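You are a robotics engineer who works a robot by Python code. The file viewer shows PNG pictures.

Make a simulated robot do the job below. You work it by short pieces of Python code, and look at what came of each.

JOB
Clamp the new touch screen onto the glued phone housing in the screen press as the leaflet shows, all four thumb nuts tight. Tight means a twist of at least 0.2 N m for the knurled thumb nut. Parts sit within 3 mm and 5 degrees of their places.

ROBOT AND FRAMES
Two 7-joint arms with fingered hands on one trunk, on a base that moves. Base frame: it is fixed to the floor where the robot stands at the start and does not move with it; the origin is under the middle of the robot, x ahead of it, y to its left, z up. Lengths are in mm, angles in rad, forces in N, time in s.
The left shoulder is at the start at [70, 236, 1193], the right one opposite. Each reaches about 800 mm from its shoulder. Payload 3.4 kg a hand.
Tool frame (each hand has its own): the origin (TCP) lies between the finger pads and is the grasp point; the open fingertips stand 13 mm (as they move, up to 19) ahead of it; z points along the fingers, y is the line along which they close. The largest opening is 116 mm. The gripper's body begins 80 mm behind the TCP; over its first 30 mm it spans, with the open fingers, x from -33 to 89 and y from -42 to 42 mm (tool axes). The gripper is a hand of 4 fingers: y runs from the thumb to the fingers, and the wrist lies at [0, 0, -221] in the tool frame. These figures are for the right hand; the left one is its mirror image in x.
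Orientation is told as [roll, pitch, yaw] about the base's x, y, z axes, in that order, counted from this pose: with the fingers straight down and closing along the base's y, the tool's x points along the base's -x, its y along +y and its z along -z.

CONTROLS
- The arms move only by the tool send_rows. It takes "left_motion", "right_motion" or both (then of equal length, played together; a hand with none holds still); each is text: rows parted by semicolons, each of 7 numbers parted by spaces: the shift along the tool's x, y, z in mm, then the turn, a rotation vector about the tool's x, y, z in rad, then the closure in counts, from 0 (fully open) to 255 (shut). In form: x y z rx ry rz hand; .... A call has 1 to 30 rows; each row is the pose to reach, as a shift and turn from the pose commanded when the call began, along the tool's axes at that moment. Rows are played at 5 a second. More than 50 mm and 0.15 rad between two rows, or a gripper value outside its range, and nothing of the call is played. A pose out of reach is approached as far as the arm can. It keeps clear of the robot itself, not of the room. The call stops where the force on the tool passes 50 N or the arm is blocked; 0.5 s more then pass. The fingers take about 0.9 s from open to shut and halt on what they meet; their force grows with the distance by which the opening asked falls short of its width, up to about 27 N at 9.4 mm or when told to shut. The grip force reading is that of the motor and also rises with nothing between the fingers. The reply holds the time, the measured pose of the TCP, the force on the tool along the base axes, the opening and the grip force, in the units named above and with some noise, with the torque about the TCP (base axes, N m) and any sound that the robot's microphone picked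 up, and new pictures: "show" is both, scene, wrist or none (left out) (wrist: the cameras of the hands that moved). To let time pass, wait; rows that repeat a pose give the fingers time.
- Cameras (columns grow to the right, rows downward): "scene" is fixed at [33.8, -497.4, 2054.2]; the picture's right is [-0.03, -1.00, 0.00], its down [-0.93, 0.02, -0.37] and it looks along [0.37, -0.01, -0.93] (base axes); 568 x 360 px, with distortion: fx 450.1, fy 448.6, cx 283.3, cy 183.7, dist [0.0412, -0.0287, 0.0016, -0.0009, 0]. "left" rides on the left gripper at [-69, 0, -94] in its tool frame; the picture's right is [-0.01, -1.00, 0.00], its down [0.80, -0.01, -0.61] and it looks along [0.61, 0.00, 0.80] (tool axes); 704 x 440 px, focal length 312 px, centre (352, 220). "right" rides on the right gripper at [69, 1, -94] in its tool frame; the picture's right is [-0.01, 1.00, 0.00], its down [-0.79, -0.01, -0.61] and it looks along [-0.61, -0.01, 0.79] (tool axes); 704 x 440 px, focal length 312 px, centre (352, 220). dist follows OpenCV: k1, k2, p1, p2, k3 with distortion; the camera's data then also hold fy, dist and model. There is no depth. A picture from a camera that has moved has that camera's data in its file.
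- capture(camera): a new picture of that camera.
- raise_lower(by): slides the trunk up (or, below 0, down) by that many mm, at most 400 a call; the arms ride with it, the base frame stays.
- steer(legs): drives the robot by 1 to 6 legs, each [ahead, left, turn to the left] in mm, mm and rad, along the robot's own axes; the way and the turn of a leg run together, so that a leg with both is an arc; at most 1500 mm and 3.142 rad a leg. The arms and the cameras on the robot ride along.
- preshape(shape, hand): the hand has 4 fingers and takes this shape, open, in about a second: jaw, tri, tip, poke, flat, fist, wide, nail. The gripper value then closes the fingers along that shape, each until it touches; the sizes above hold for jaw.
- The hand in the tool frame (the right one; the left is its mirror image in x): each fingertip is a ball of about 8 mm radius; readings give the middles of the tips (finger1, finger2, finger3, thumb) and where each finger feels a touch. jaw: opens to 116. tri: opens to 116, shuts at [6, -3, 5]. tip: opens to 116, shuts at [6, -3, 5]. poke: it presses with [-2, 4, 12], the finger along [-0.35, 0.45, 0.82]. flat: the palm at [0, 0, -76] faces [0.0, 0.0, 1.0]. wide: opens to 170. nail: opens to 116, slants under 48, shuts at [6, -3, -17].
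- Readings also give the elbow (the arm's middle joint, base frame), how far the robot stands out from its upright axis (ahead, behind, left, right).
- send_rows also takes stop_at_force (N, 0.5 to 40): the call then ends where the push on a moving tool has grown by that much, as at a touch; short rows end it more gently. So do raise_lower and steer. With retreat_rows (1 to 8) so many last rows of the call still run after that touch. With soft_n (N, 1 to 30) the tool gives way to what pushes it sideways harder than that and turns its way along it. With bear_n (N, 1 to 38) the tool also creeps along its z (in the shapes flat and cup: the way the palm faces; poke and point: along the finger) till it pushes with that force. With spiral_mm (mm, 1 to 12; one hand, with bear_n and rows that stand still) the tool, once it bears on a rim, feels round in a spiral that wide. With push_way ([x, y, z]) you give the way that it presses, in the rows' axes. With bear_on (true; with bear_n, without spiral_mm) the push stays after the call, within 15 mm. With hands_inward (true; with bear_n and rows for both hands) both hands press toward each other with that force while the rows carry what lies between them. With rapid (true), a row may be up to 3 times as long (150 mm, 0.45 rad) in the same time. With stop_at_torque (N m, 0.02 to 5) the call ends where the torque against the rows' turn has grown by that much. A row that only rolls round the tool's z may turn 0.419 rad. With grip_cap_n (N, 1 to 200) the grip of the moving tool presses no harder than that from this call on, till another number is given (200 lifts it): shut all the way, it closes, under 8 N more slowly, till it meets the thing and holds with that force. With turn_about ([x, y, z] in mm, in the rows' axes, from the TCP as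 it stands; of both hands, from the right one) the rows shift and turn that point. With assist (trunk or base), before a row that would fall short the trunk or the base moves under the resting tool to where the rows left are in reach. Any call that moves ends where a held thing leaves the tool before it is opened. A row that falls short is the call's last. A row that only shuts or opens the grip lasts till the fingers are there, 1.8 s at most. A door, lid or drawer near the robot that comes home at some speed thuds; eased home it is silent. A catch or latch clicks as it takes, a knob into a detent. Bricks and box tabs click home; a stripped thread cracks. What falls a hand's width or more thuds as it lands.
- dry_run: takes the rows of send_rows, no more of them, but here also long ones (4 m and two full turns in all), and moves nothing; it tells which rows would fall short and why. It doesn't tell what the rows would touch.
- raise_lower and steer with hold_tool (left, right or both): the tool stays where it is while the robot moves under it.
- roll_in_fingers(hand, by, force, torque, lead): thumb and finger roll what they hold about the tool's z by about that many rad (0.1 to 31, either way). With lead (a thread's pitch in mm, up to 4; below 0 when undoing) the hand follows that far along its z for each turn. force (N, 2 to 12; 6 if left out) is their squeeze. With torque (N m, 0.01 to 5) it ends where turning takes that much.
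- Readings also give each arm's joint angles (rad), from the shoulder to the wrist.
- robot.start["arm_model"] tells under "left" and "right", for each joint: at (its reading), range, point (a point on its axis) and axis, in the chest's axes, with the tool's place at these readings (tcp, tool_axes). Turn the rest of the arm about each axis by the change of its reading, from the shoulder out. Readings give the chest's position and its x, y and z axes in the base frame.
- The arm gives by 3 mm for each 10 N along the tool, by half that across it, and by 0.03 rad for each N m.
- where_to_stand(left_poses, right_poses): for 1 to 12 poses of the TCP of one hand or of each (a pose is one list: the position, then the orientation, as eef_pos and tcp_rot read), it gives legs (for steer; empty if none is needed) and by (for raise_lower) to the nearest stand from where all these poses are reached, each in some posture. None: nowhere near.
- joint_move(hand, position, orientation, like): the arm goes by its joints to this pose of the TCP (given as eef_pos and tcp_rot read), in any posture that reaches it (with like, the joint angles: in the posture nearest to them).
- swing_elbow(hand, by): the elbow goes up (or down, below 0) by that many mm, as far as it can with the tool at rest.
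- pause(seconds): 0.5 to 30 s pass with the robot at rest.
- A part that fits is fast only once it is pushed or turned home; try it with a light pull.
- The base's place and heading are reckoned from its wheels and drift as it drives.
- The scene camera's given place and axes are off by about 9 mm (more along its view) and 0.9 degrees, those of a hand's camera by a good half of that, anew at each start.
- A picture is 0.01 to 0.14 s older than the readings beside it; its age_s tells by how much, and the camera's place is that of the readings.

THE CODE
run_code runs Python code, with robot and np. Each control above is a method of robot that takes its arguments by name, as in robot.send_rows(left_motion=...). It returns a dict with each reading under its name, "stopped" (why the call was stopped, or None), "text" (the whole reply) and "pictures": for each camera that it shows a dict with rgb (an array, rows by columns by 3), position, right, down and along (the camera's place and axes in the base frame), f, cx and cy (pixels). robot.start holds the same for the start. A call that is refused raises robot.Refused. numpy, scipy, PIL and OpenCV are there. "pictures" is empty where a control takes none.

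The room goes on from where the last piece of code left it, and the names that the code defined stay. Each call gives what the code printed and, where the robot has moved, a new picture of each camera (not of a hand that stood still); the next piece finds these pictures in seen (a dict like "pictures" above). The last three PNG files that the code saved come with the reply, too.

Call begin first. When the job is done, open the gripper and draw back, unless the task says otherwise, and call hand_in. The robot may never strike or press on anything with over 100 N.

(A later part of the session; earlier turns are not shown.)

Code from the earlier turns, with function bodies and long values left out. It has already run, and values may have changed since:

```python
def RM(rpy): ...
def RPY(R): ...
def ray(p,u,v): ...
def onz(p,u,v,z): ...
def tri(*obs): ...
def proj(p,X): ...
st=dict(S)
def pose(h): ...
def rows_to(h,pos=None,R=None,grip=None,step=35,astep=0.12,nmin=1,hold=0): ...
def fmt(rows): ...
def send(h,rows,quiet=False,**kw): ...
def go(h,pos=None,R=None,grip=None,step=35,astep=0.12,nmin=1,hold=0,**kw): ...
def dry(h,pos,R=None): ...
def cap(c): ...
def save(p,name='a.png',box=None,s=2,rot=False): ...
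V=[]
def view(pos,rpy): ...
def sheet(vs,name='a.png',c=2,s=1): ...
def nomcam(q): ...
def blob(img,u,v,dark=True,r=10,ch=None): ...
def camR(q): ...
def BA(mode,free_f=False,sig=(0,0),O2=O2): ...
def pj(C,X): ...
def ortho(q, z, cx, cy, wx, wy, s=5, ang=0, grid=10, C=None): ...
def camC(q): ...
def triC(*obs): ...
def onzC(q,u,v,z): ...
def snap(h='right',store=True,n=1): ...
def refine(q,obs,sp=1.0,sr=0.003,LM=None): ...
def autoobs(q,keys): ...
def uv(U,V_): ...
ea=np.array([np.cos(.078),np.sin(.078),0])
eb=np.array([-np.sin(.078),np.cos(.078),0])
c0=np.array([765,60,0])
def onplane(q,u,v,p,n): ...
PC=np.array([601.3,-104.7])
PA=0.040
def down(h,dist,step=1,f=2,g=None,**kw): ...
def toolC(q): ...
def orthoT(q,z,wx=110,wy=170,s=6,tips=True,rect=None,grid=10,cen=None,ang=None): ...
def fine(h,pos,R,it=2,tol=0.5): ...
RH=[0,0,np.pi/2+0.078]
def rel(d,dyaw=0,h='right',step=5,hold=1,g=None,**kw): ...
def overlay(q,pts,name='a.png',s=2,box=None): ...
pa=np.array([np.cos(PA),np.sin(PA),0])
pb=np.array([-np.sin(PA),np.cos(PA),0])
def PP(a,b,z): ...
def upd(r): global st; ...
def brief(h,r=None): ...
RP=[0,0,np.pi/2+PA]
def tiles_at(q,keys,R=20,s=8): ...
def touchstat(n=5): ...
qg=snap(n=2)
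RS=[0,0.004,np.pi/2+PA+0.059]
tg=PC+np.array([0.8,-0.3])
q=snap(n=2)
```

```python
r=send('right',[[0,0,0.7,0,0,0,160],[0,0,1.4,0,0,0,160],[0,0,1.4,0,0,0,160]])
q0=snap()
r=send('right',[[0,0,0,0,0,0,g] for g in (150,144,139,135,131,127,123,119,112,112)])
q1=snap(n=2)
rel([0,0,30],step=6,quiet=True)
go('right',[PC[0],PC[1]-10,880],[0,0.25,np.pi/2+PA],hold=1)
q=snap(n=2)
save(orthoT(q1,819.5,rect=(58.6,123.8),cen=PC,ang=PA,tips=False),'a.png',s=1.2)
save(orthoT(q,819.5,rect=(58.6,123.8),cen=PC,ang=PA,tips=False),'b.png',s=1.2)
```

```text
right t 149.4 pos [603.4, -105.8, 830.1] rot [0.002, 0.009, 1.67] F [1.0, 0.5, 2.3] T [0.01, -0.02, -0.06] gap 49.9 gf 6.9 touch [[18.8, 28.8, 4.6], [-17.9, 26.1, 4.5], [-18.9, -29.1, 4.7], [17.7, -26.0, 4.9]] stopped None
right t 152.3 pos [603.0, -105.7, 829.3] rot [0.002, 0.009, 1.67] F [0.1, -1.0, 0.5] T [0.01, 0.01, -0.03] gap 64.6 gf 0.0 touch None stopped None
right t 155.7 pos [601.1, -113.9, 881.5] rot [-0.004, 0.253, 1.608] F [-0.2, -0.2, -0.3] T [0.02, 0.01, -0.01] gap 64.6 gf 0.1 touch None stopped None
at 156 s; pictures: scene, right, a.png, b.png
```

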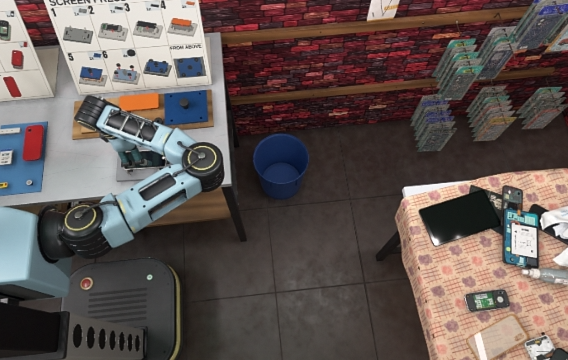

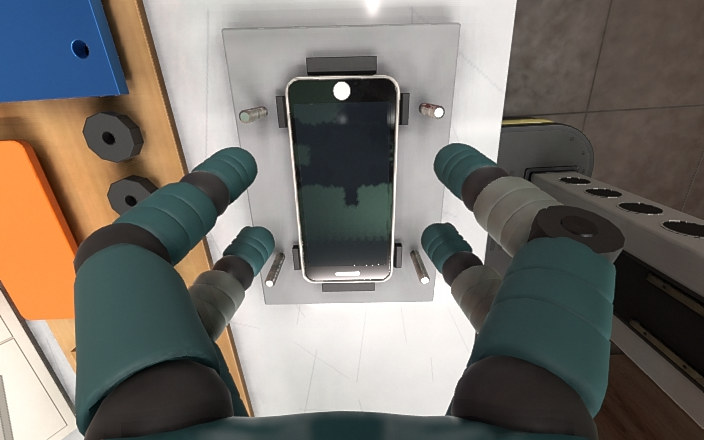

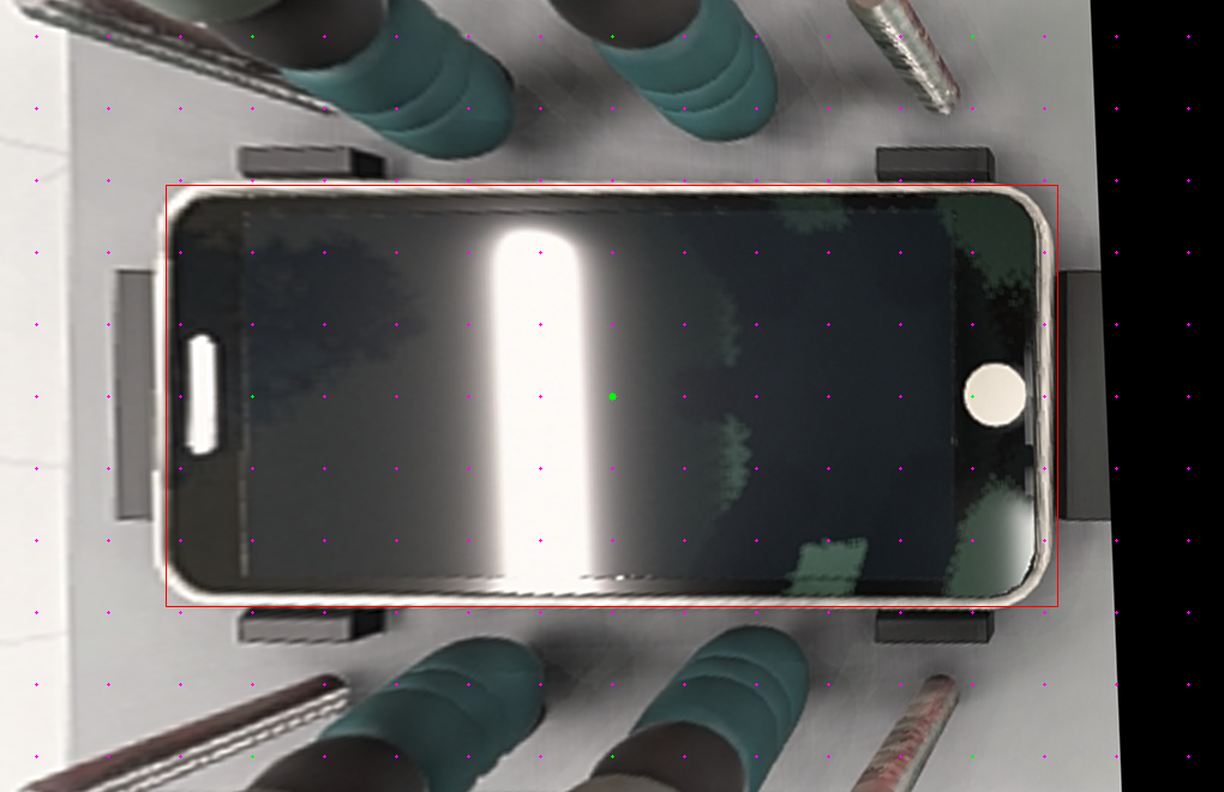

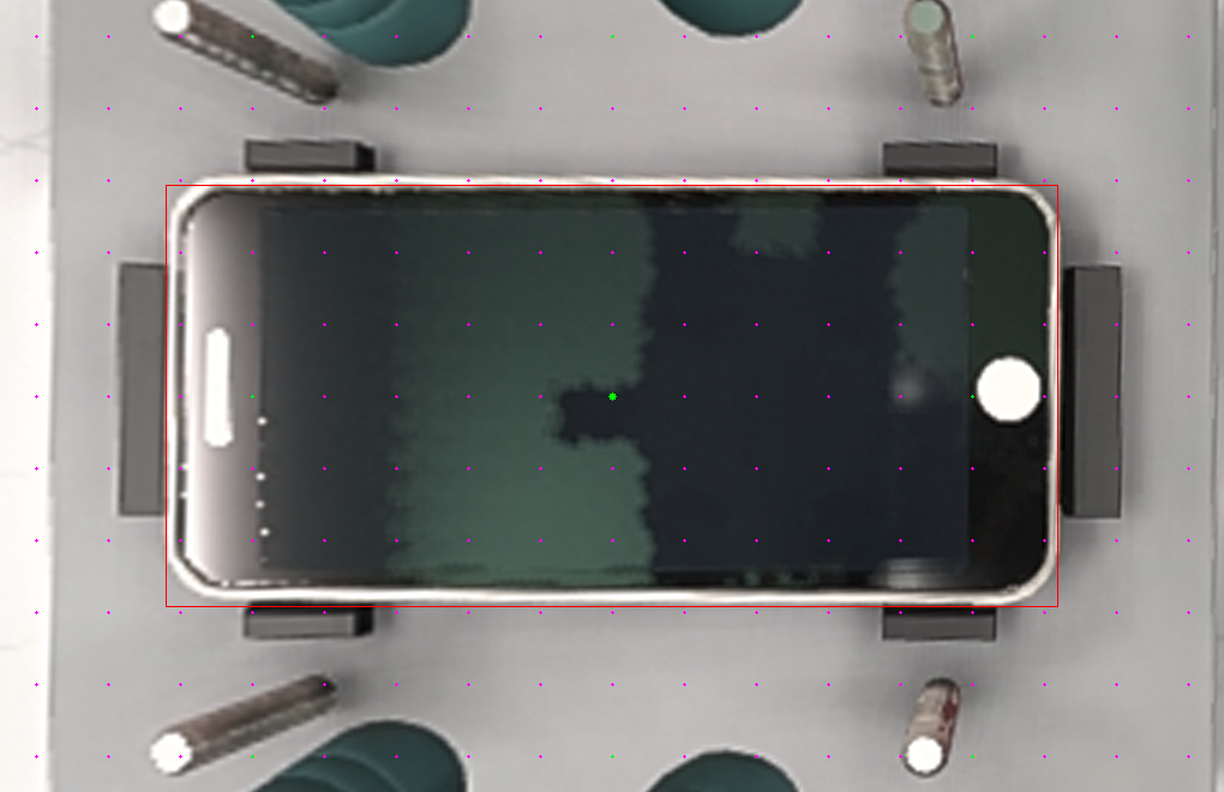

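```python
qs_top=q
dry('right',[650,-105,880],[0,-0.45,0.6])
go('right',[630,-105,900],[0,0,1.0],quiet=True)
go('right',[645,-100,880],[0,-0.45,0.6],hold=1)
q=snap(n=3); print(q['C'][0],st['right_joint angles']); save(q,'a.png',box=(130,0,560,220),s=3.3,rot=True)
```

```text
every row is in reach
right fingertips at the last pose, as now bent (base frame): [[614.0, -82.0, 867.0], [643.0, -62.0, 883.0], [688.0, -128.0, 883.0], [660.0, -148.0, 866.0]]
right t 159.8 pos [642.4, -99.6, 880.2] rot [0.0, -0.453, 0.594] F [0.2, -1.0, -0.3] T [-0.02, -0.03, 0.01] gap 64.6 gf 0.0 touch None stopped None
[ 552.676 -158.19   934.205] [1.086, 1.545, -1.262, 2.361, 1.285, -1.025, -1.225]
at 160 s; pictures: scene, right, a.png
```

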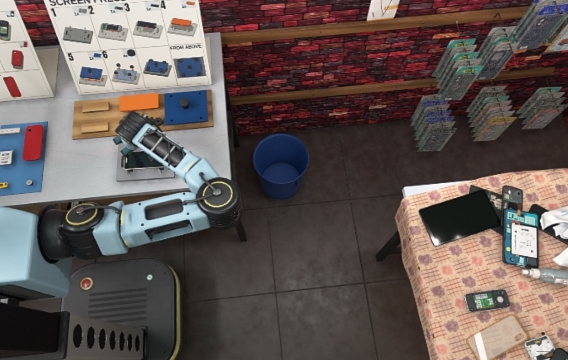

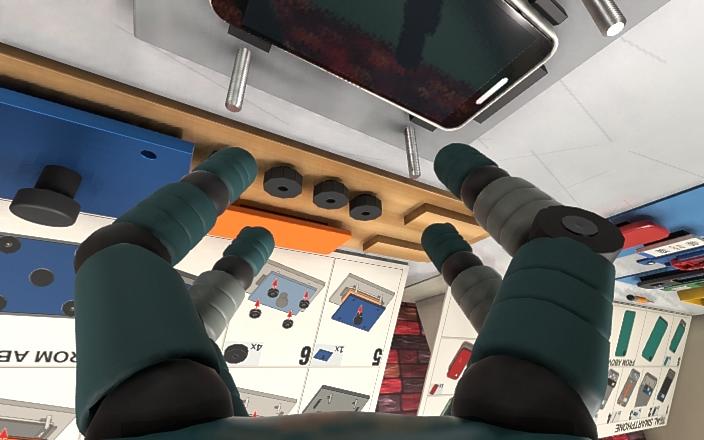

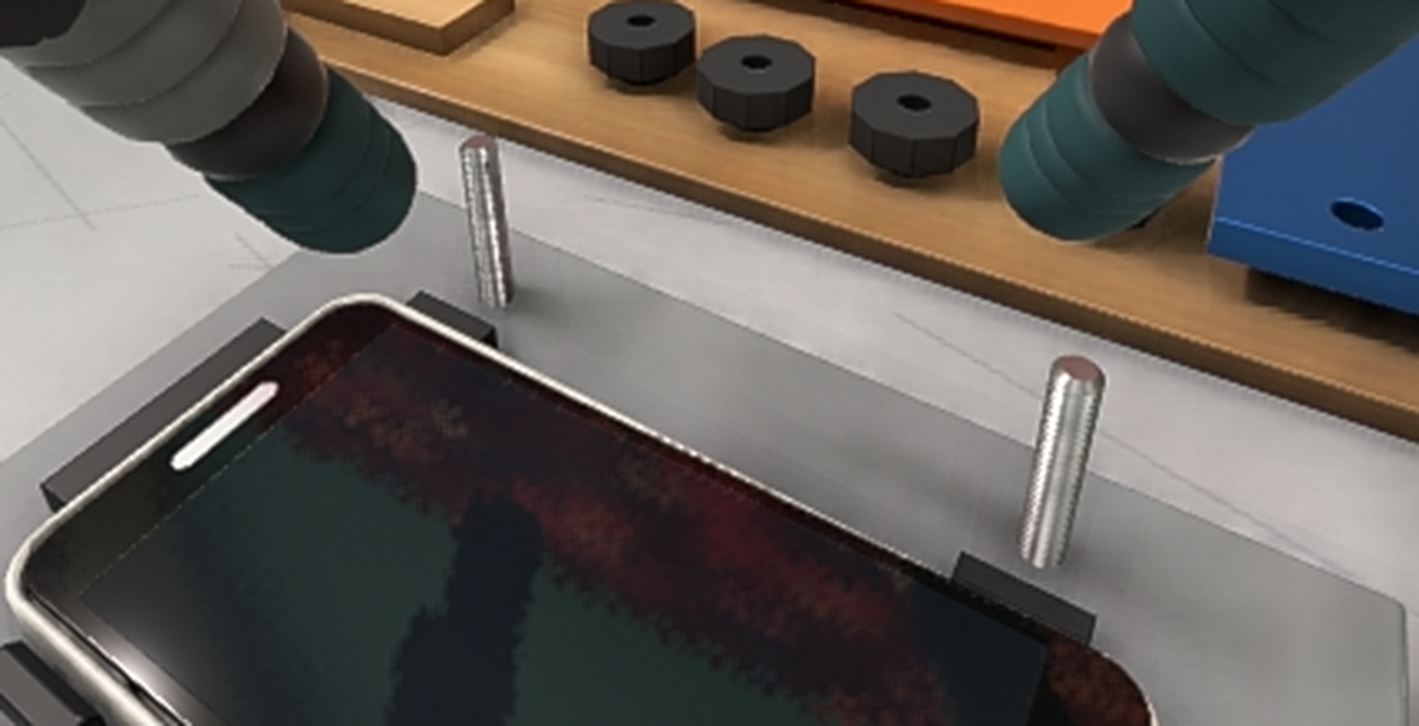

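```python
qs_side=q
go('right',[625,-150,885],[0,-0.2,1.2],quiet=True)
go('right',[601,-172,872],[0,-0.35,1.5],hold=1)
q=snap(n=3); print(q['C'][0],st['right_joint angles']); save(q,'a.png',box=(200,0,500,220),s=4.5,rot=True)
```

```text
right t 163.2 pos [600.7, -172.7, 872.2] rot [-0.002, -0.347, 1.499] F [0.6, -0.4, -0.4] T [0.02, -0.01, -0.03] gap 64.7 gf 0.0 touch None stopped None
[ 589.905 -272.68   937.559] [1.061, 1.663, -1.234, 2.115, 1.82, -1.213, -2.615]
at 164 s; pictures: scene, right, a.png
```

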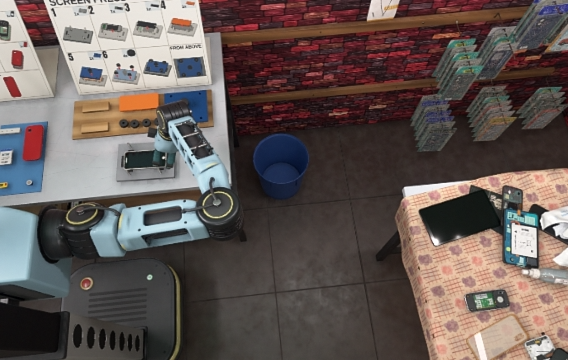

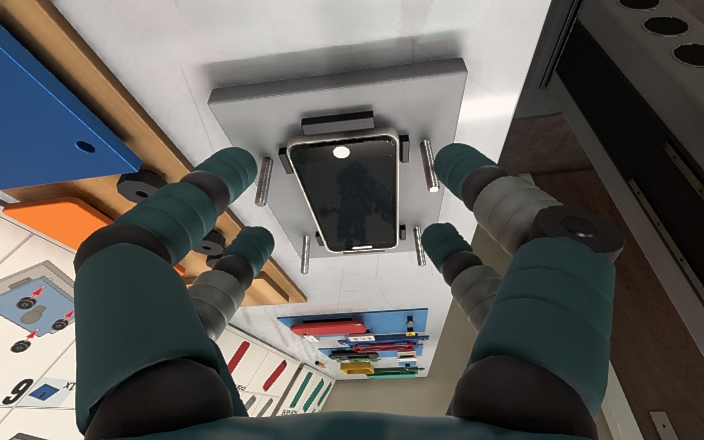

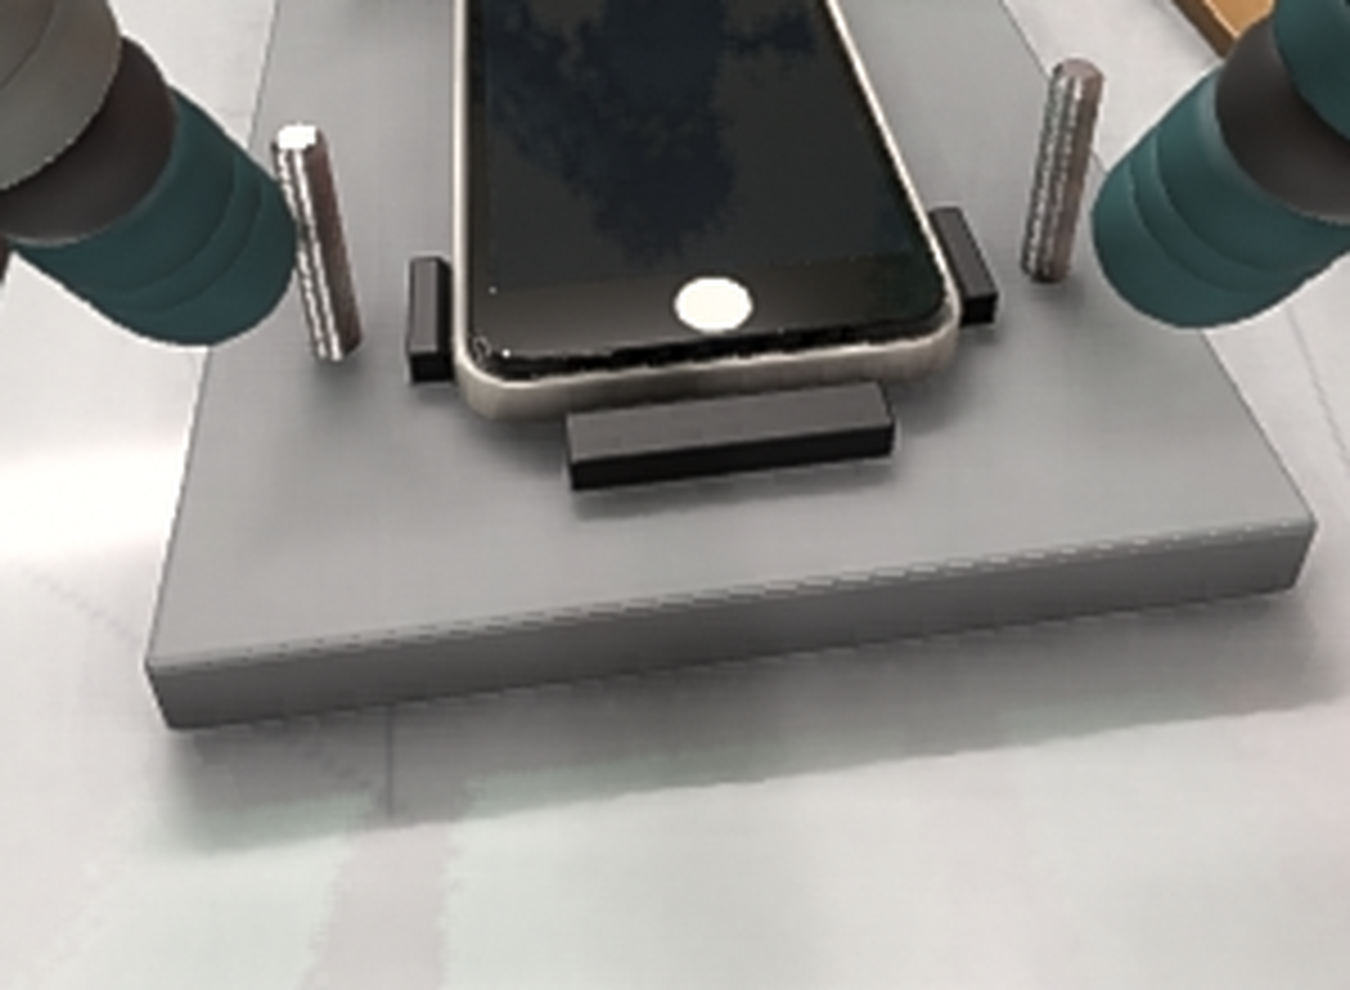

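```python
qs_end=q
sheet(tiles_at(qs_top,['SFR','SNR','SFL','SNL'],R=12,s=10)+tiles_at(qs_end,['SFR','SNR','SFL','SNL'],R=12,s=10)+tiles_at(qs_side,['SFR','N2','SFL','SNL'],R=12,s=10),'a.png',c=4)
print(blob(qs_top['rgb'],341,90,False,15),blob(qs_top['rgb'],347,273,False,18),blob(qs_end['rgb'],341,152,False,15),blob(qs_end['rgb'],361,247,False,14),blob(qs_side['rgb'],491,90,False,24))
```

```text
(341.27821861058, 90.38750265561929) (347.69874316325763, 275.4008110436802) (340.9546274432638, 151.71913944641216) (361.8508244206774, 247.02055481283423) (491.73439924035733, 90.3412173005938)
at 164 s; pictures: a.png
```

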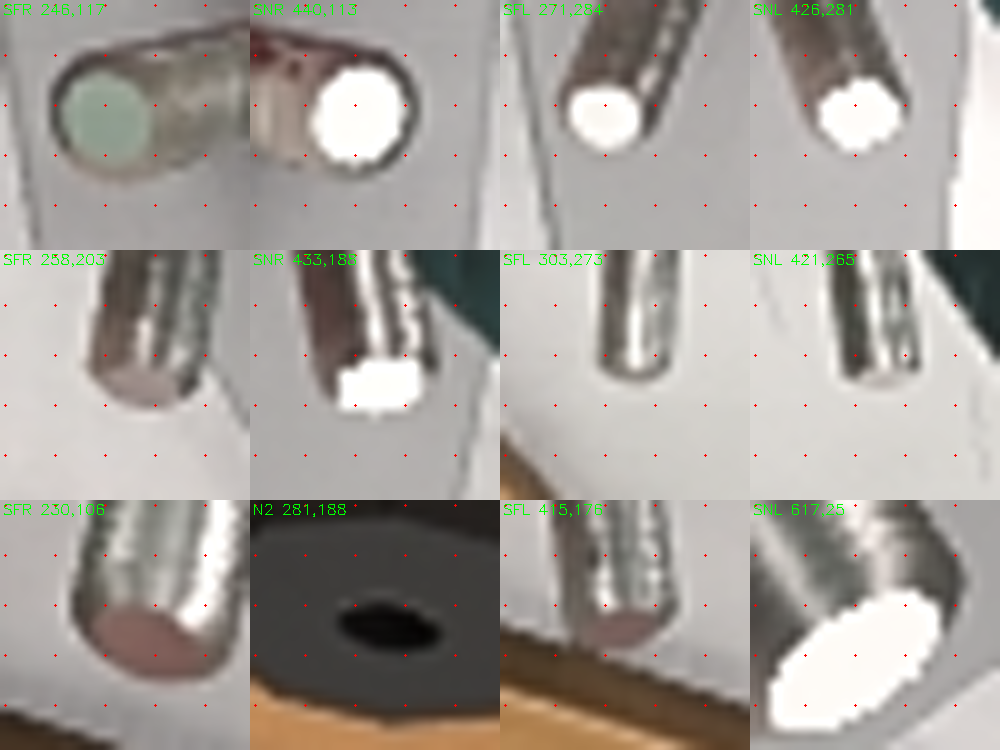

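```python
refine(qs_top,dict(SFR=(244.3,116.0),SNR=(438.2,112.1),SFL=(269,283.2),SNL=(424.6,280.0)))
refine(qs_end,dict(SFR=(259.8,204.1),SNR=(433.4,189.0),SFL=(304.1,272.8),SNL=(421.6,265.3)))
refine(qs_side,dict(SFR=(232.3,108.1),N2=(282.4,188.2),SFL=(414.5,176.3),SNL=(615,28.6)))
def toP(X): d=np.array(X)-np.r_[PC,0]; return np.array([d@pa,d@pb,d[2]])
hb=triC((qs_top,341.28,90.39),(qs_end,340.95,151.72)); print(toP(hb[0]),hb[1])
ep=triC((qs_top,347.5,273.6),(qs_end,361.85,247.0),(qs_side,491.7,90.3)); print(toP(ep[0]),ep[1])
save(orthoT(qs_top,821,rect=(58.6,123.8),cen=PC,ang=PA,tips=False),'b.png',s=1.3)
```

```text
refine [-0.75   0.396  0.1   -0.001  0.     0.002] res [ 0.013  0.303  0.136 -0.228 -0.039 -0.052 -0.108  0.002]
refine [ 0.39  -1.663  0.616 -0.001 -0.001 -0.001] res [-0.028  0.052  0.064 -0.001 -0.265 -0.014  0.15  -0.07 ]
refine [-0.868 -0.938  0.251  0.001 -0.001 -0.001] res [-0.086 -0.129 -0.028  0.13   0.204  0.016 -0.039  0.028]
[  0.219 -54.8   822.306] [0.0, 0.0]
[ -0.028  55.07  820.093] [0.0, 0.2, 0.1]
at 164 s; pictures: b.png
```

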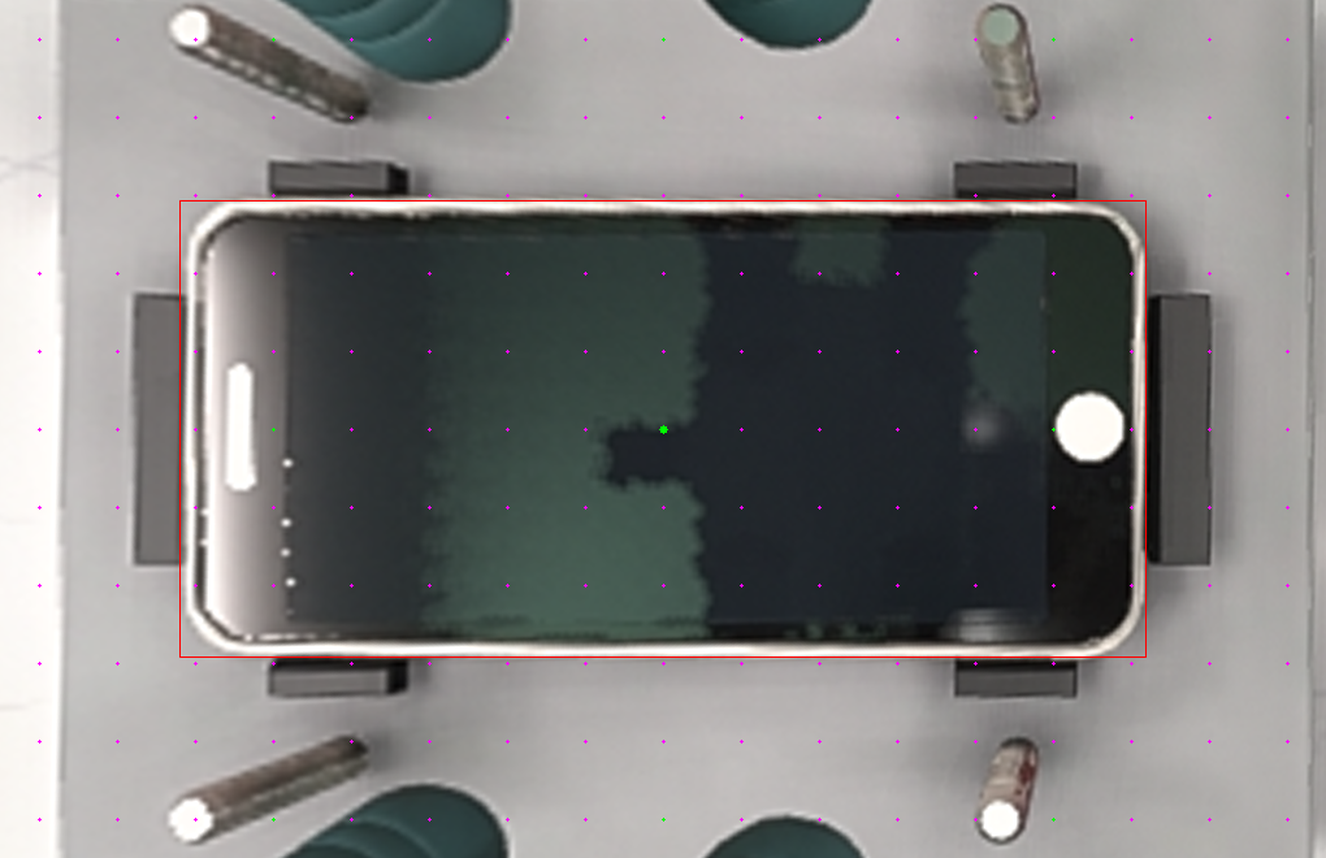

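```python
go('right',[601,-140,885],[0,0,1.6],quiet=True)
go('right',PP(0,-5,870),RP,hold=1,grip=215)
go('right',PP(0,-5,846),RP,step=5,hold=1)
print(st['right_fingertips'])
r=down('right',14,0.7,2.5)
q=snap(n=2); brief('right')
print(blob(q['rgb'],341,60,False,24))
save(orthoT(q,821,rect=(58.6,123.8),cen=PC,ang=PA,tips=True),'a.png',s=1.3)
```

```text
right t 166.0 pos [602.9, -110.0, 870.9] rot [0.002, 0.001, 1.611] F [0.6, 0.0, 0.3] T [0.04, 0.03, -0.02] gap 24.2 gf 5.9 touch None stopped None
right t 167.5 pos [599.1, -106.4, 846.0] rot [-0.001, 0.0, 1.612] F [-1.5, 0.1, -0.4] T [-0.02, 0.03, 0.0] gap 18.7 gf 0.1 touch None stopped None
[[19.3, 17.1, 5.0], [-19.2, 16.2, 4.1], [-18.8, -16.7, 3.4], [18.9, -17.5, 3.3]]
right t 171.1 pos [599.6, -106.9, 837.9] rot [0.001, 0.003, 1.611] F [-0.5, 0.1, 0.9] T [-0.01, 0.04, -0.02] gap 18.8 gf 0.1 touch [[23.2, 17.9, 13.7], None, None, None] stopped stopped in row 15 (right hand): the force on the tool changed by as much as was asked; the commanded pose now lies on the row's line, as far along as the tool got
right t 171.6 pos [599.5, -106.9, 837.9] rot [0.001, 0.001, 1.611] F [-0.2, -0.3, 1.4] T [-0.03, -0.01, 0.02] gap 18.8 gf 0.0 touch [[24.0, 18.0, 13.5], None, None, None] stopped None
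(335.2440463510323, 61.75102740941932)
at 172 s; pictures: scene, right, a.png
```

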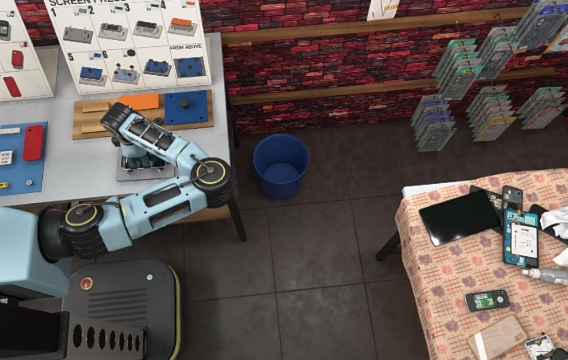

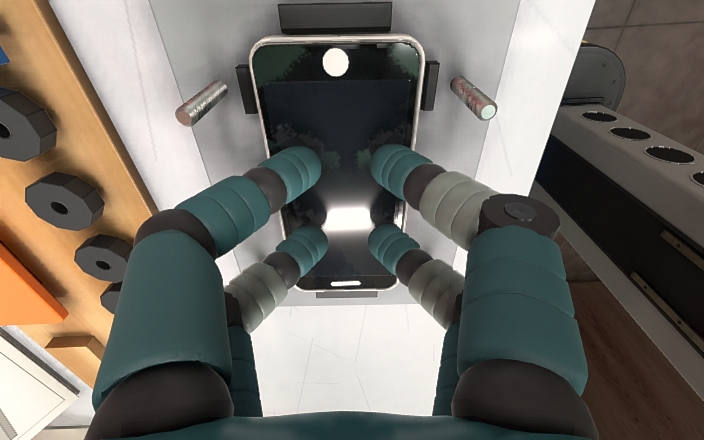

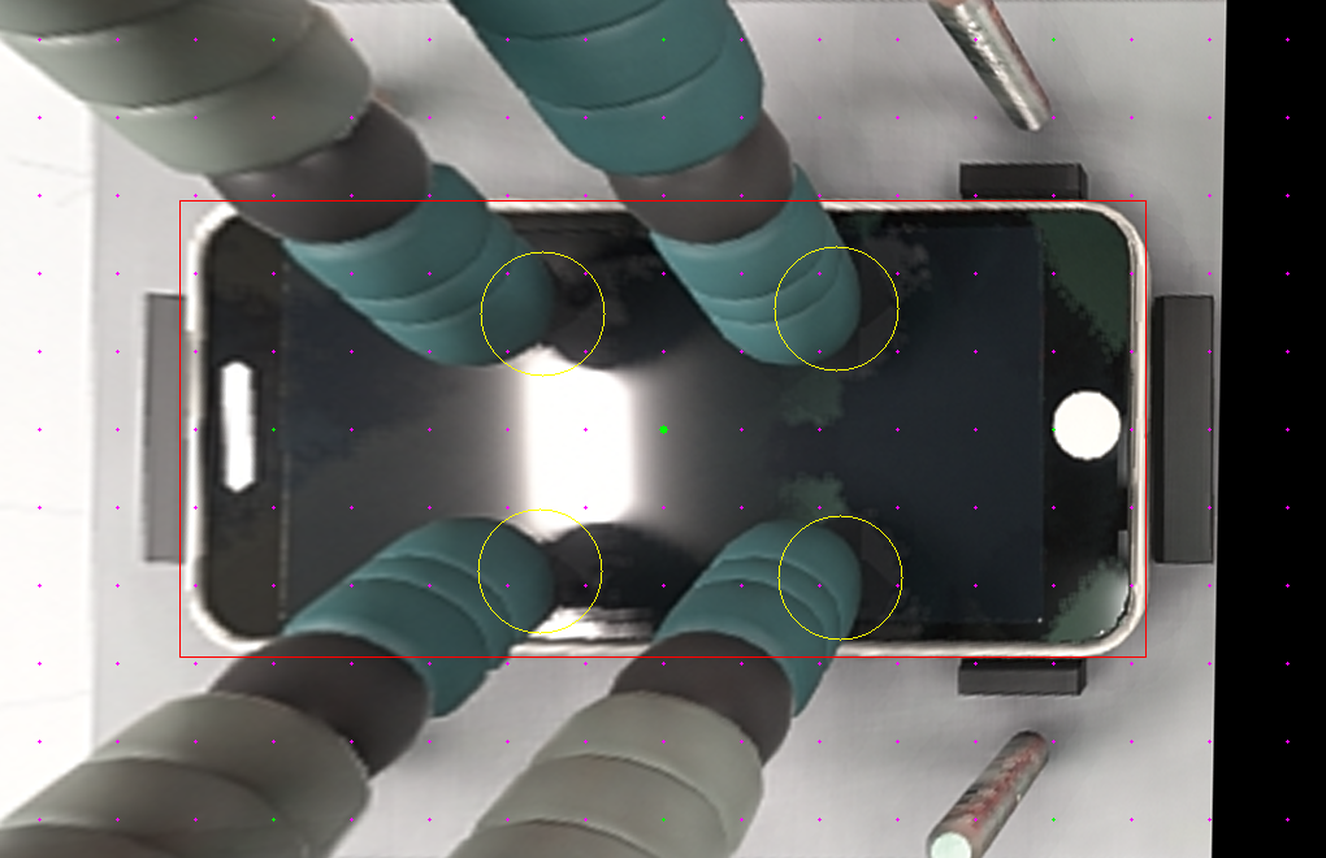

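```python
qa=q
r=send('right',[[0,0,0,0,0,0,215]]*3+[[-0.5*i,0,0,0,0,0,215] for i in range(1,7)]+[[-3,0,0,0,0,0,215]]*3,bear_n=3)
q=snap(n=2); brief('right')
rel([0,0,12],step=3)
q2=snap(n=2)
save(orthoT(q,821,rect=(58.6,123.8),cen=PC,ang=PA,tips=False),'a.png',s=1.3)
go('right',[601,-140,885],[0,0,1.6],quiet=True,grip=112)
go('right',[601,-172,872],[0,-0.35,1.5],hold=1)
q=snap(n=3); sheet([np.rot90(k['rgb'][90:280,250:450],2) for k in (qs_end,q)],'b.png',s=3.6)
```

```text
right t 174.3 pos [599.7, -104.1, 835.8] rot [-0.001, 0.001, 1.611] F [-0.3, -0.5, 3.3] T [-0.02, -0.01, 0.01] gap 16.8 gf 0.0 touch [[18.4, 18.6, 14.4], [-18.0, 18.8, 13.6], [-18.3, -17.9, 14.3], [18.3, -17.8, 14.9]] stopped None
right t 175.3 pos [599.8, -104.0, 835.8] rot [-0.001, 0.001, 1.611] F [-0.2, 0.2, 3.6] T [0.0, -0.04, 0.01] gap 17.8 gf 0.1 touch [[19.2, 18.9, 14.3], [-18.2, 18.6, 13.6], [-19.0, -19.5, 13.8], [18.7, -19.5, 13.9]] stopped None
right t 176.7 pos [601.2, -103.8, 846.8] rot [-0.001, 0.001, 1.611] F [-0.1, 0.2, 0.0] T [0.01, 0.0, -0.01] gap 17.5 gf 0.0 touch None stopped None
right t 179.6 pos [601.2, -172.4, 871.5] rot [-0.008, -0.35, 1.503] F [0.0, -0.1, -0.3] T [0.01, 0.01, 0.0] gap 65.2 gf 0.1 touch None stopped None
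at 180 s; pictures: scene, right, a.png, b.png
```

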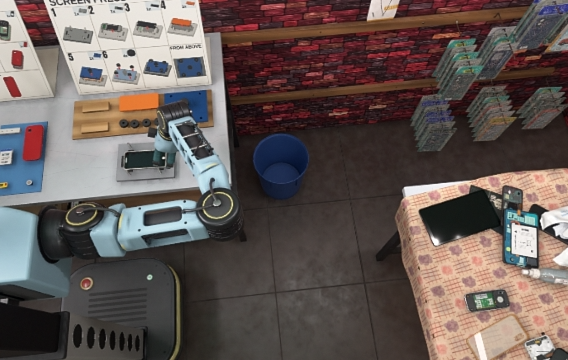

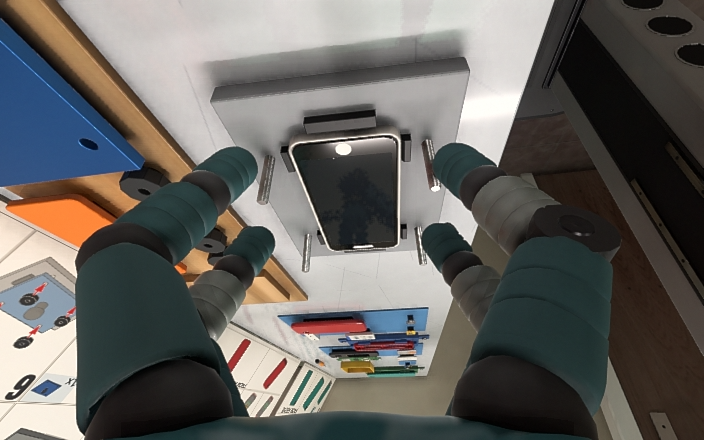

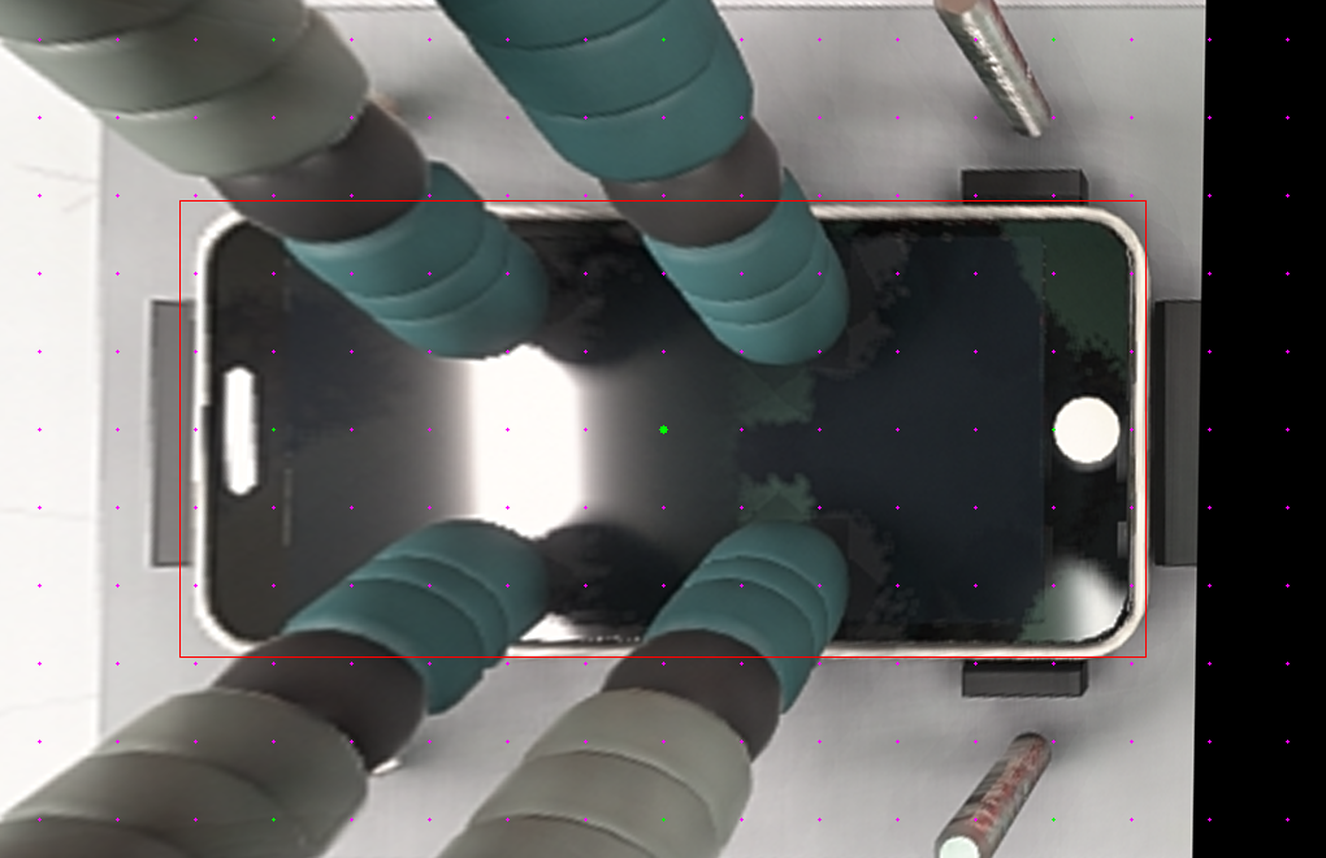

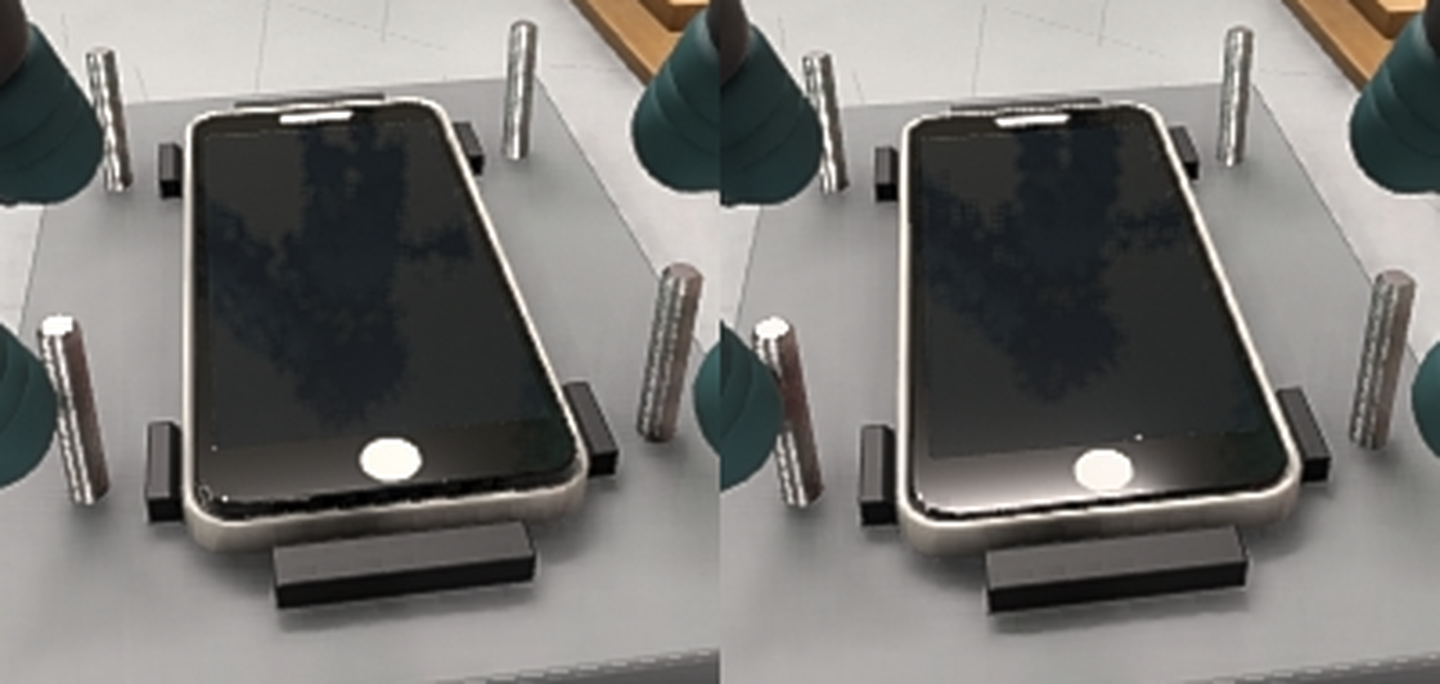

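```python
go('right',[640,-140,900],[0,0,1.6],quiet=True)
PDC=(c0+24.5*ea-132*eb)[:2]; print(PDC)
go('right',[*PDC,900],RH,quiet=True)
go('right',[*PDC,850],RH,step=10,hold=2)
q=snap(n=3); print(toolC(q)[0]); save(orthoT(q,819.5,rect=(54,120)),s=1.3)
print(triC((V[1],330.5,260),(V[1],330.5,260))[1] if 0 else '')
```

```text
[799.711 -69.69 ]
right t 184.9 pos [800.0, -68.6, 849.2] rot [-0.005, 0.0, 1.646] F [-0.6, -0.4, -0.9] T [-0.01, 0.0, -0.02] gap 65.2 gf 0.0 touch None stopped None
[799.849 -68.653 849.7  ]
at 185 s; pictures: scene, right, a.png
```

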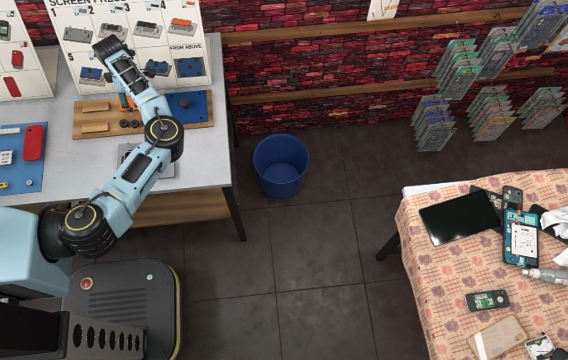

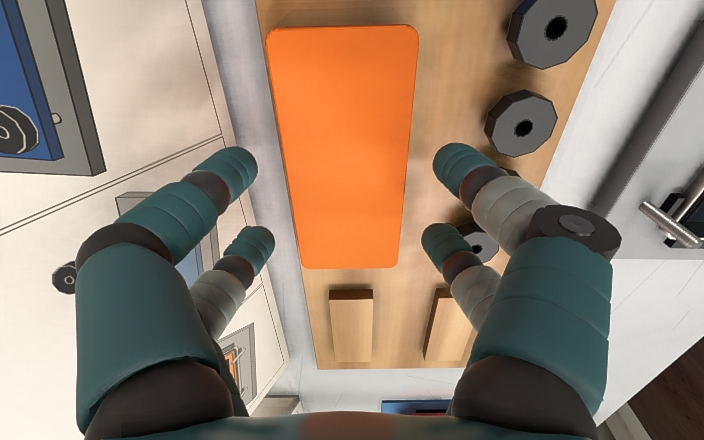

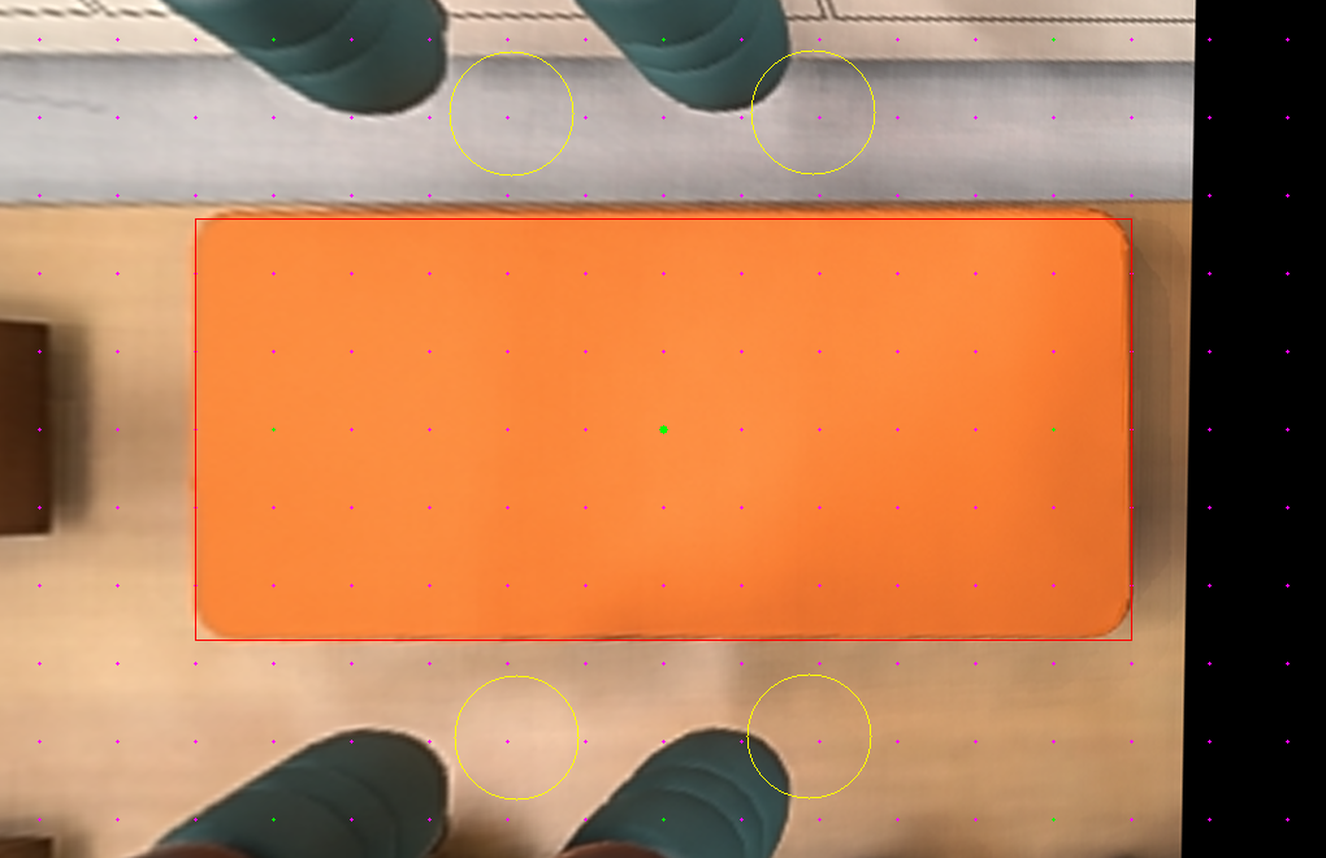

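```python
r=rel(0.6*ea+[0,0,-17],dyaw=0.003,step=4,hold=2)
q0=snap(); print(toolC(q0)[0])
z=(toolC(q0)[0][2]+st['right_eef_pos'][2])/2
r=rel([0,0,823.8-z],step=1.5,stop_at_force=4,hold=2)
q0=snap(n=2); print(toolC(q0)[0]); save(orthoT(q0,819.5,rect=(54.6,120)),s=1.3)
```

```text
right t 187.1 pos [800.5, -69.7, 831.8] rot [-0.005, 0.0, 1.646] F [0.6, 0.8, -0.8] T [0.0, 0.0, 0.0] gap 65.2 gf 0.1 touch None stopped None
[801.133 -70.61  831.314]
right t 189.4 pos [803.6, -68.0, 821.9] rot [-0.005, 0.0, 1.646] F [-0.7, 0.3, -0.2] T [0.02, -0.02, 0.01] gap 65.2 gf 0.0 touch None stopped None
[801.679 -67.954 822.802]
at 190 s; pictures: scene, right, a.png
```

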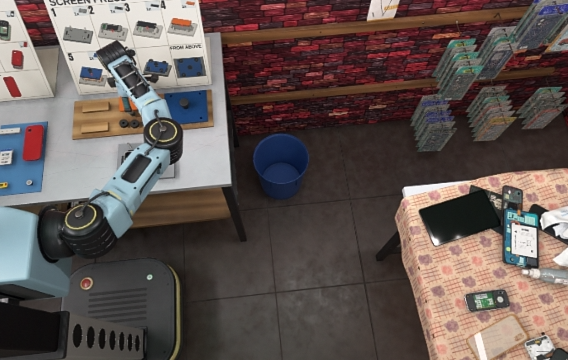

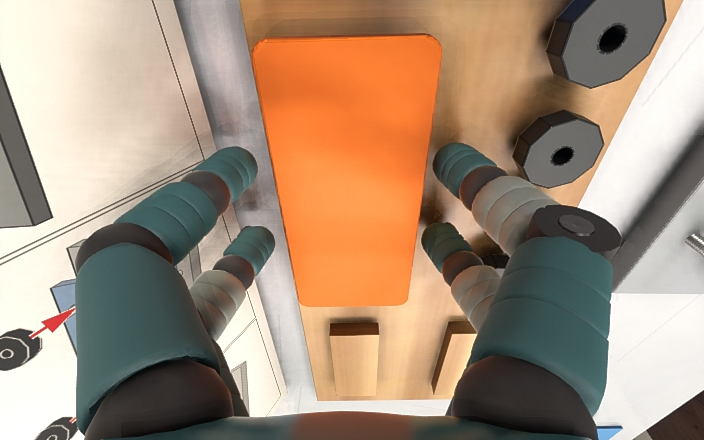

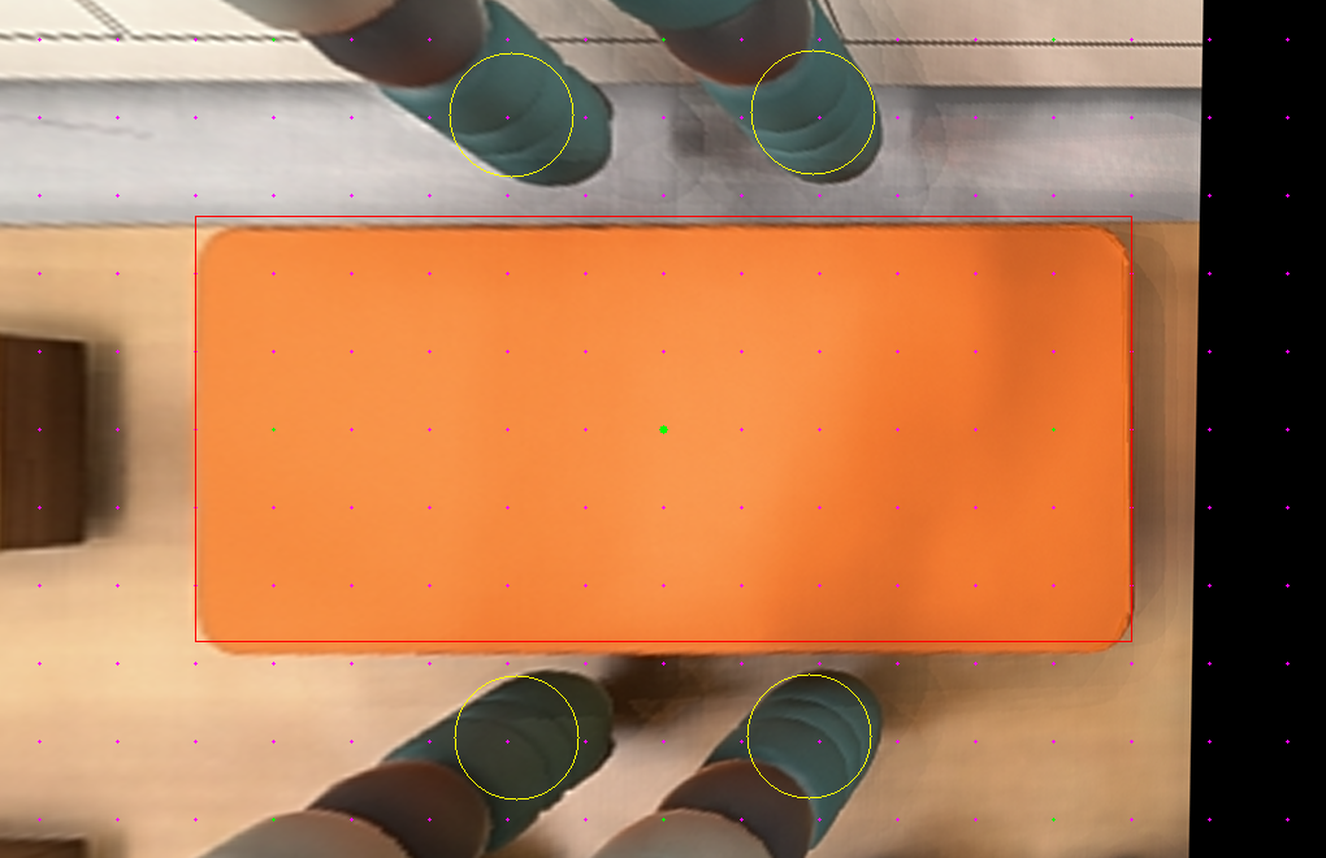

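```python
r=send('right',[[0,1.3,-1.0,0,0,0,112]]*3)
r=send('right',[[0]*6+[160]]*3,grip_cap_n=6)
touchstat(3)
qg=snap(n=2); print(toolC(qg)[0])
r=rel([0,0,8],step=2)
q=snap(n=2)
save(orthoT(qg,819.5,rect=(54.6,120)),'b.png',s=1.3); sheet([qg,q])
```

```text
right t 190.6 pos [800.2, -69.6, 824.2] rot [-0.006, -0.001, 1.648] F [-0.2, 0.0, 0.2] T [0.01, 0.0, -0.01] gap 65.2 gf 0.1 touch None stopped None
right t 192.0 pos [800.2, -69.6, 824.0] rot [-0.006, 0.0, 1.646] F [-0.4, 0.0, 0.4] T [-0.02, -0.02, 0.0] gap 51.7 gf 6.5 touch [[19.3, 27.0, 4.1], [-18.9, 26.0, 4.6], [-19.2, -27.5, 5.5], [19.3, -28.3, 4.0]] stopped None
right t 192.9 pos [800.3, -69.7, 824.0] rot [-0.006, 0.0, 1.646] F [0.3, -0.1, -0.1] T [0.0, 0.02, 0.01] gap 51.3 gf 6.5 touch [[18.7, 26.8, 4.7], [-19.2, 27.1, 5.1], [-19.1, -27.8, 4.3], [19.2, -27.6, 3.6]] stopped None
tips [[18.9, 33.4, 4.9], [-19.3, 32.8, 5.1], [-19.6, -33.8, 4.6], [18.5, -34.1, 3.9]]
touch mean [[18.7, 26.8, 4.9], [-19.2, 27.3, 5.0], [-19.2, -28.2, 4.5], [18.9, -27.7, 3.5]]
[799.306 -69.715 824.083]
right t 194.6 pos [800.0, -69.8, 832.4] rot [-0.006, 0.0, 1.646] F [-0.3, 1.2, -0.7] T [-0.04, 0.03, 0.03] gap 51.3 gf 6.0 touch [[18.8, 27.2, 4.7], [-19.2, 26.6, 4.7], [-18.6, -28.4, 5.1], [19.9, -28.5, 4.1]] stopped None
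at 195 s; pictures: scene, right, b.png, a.png
```

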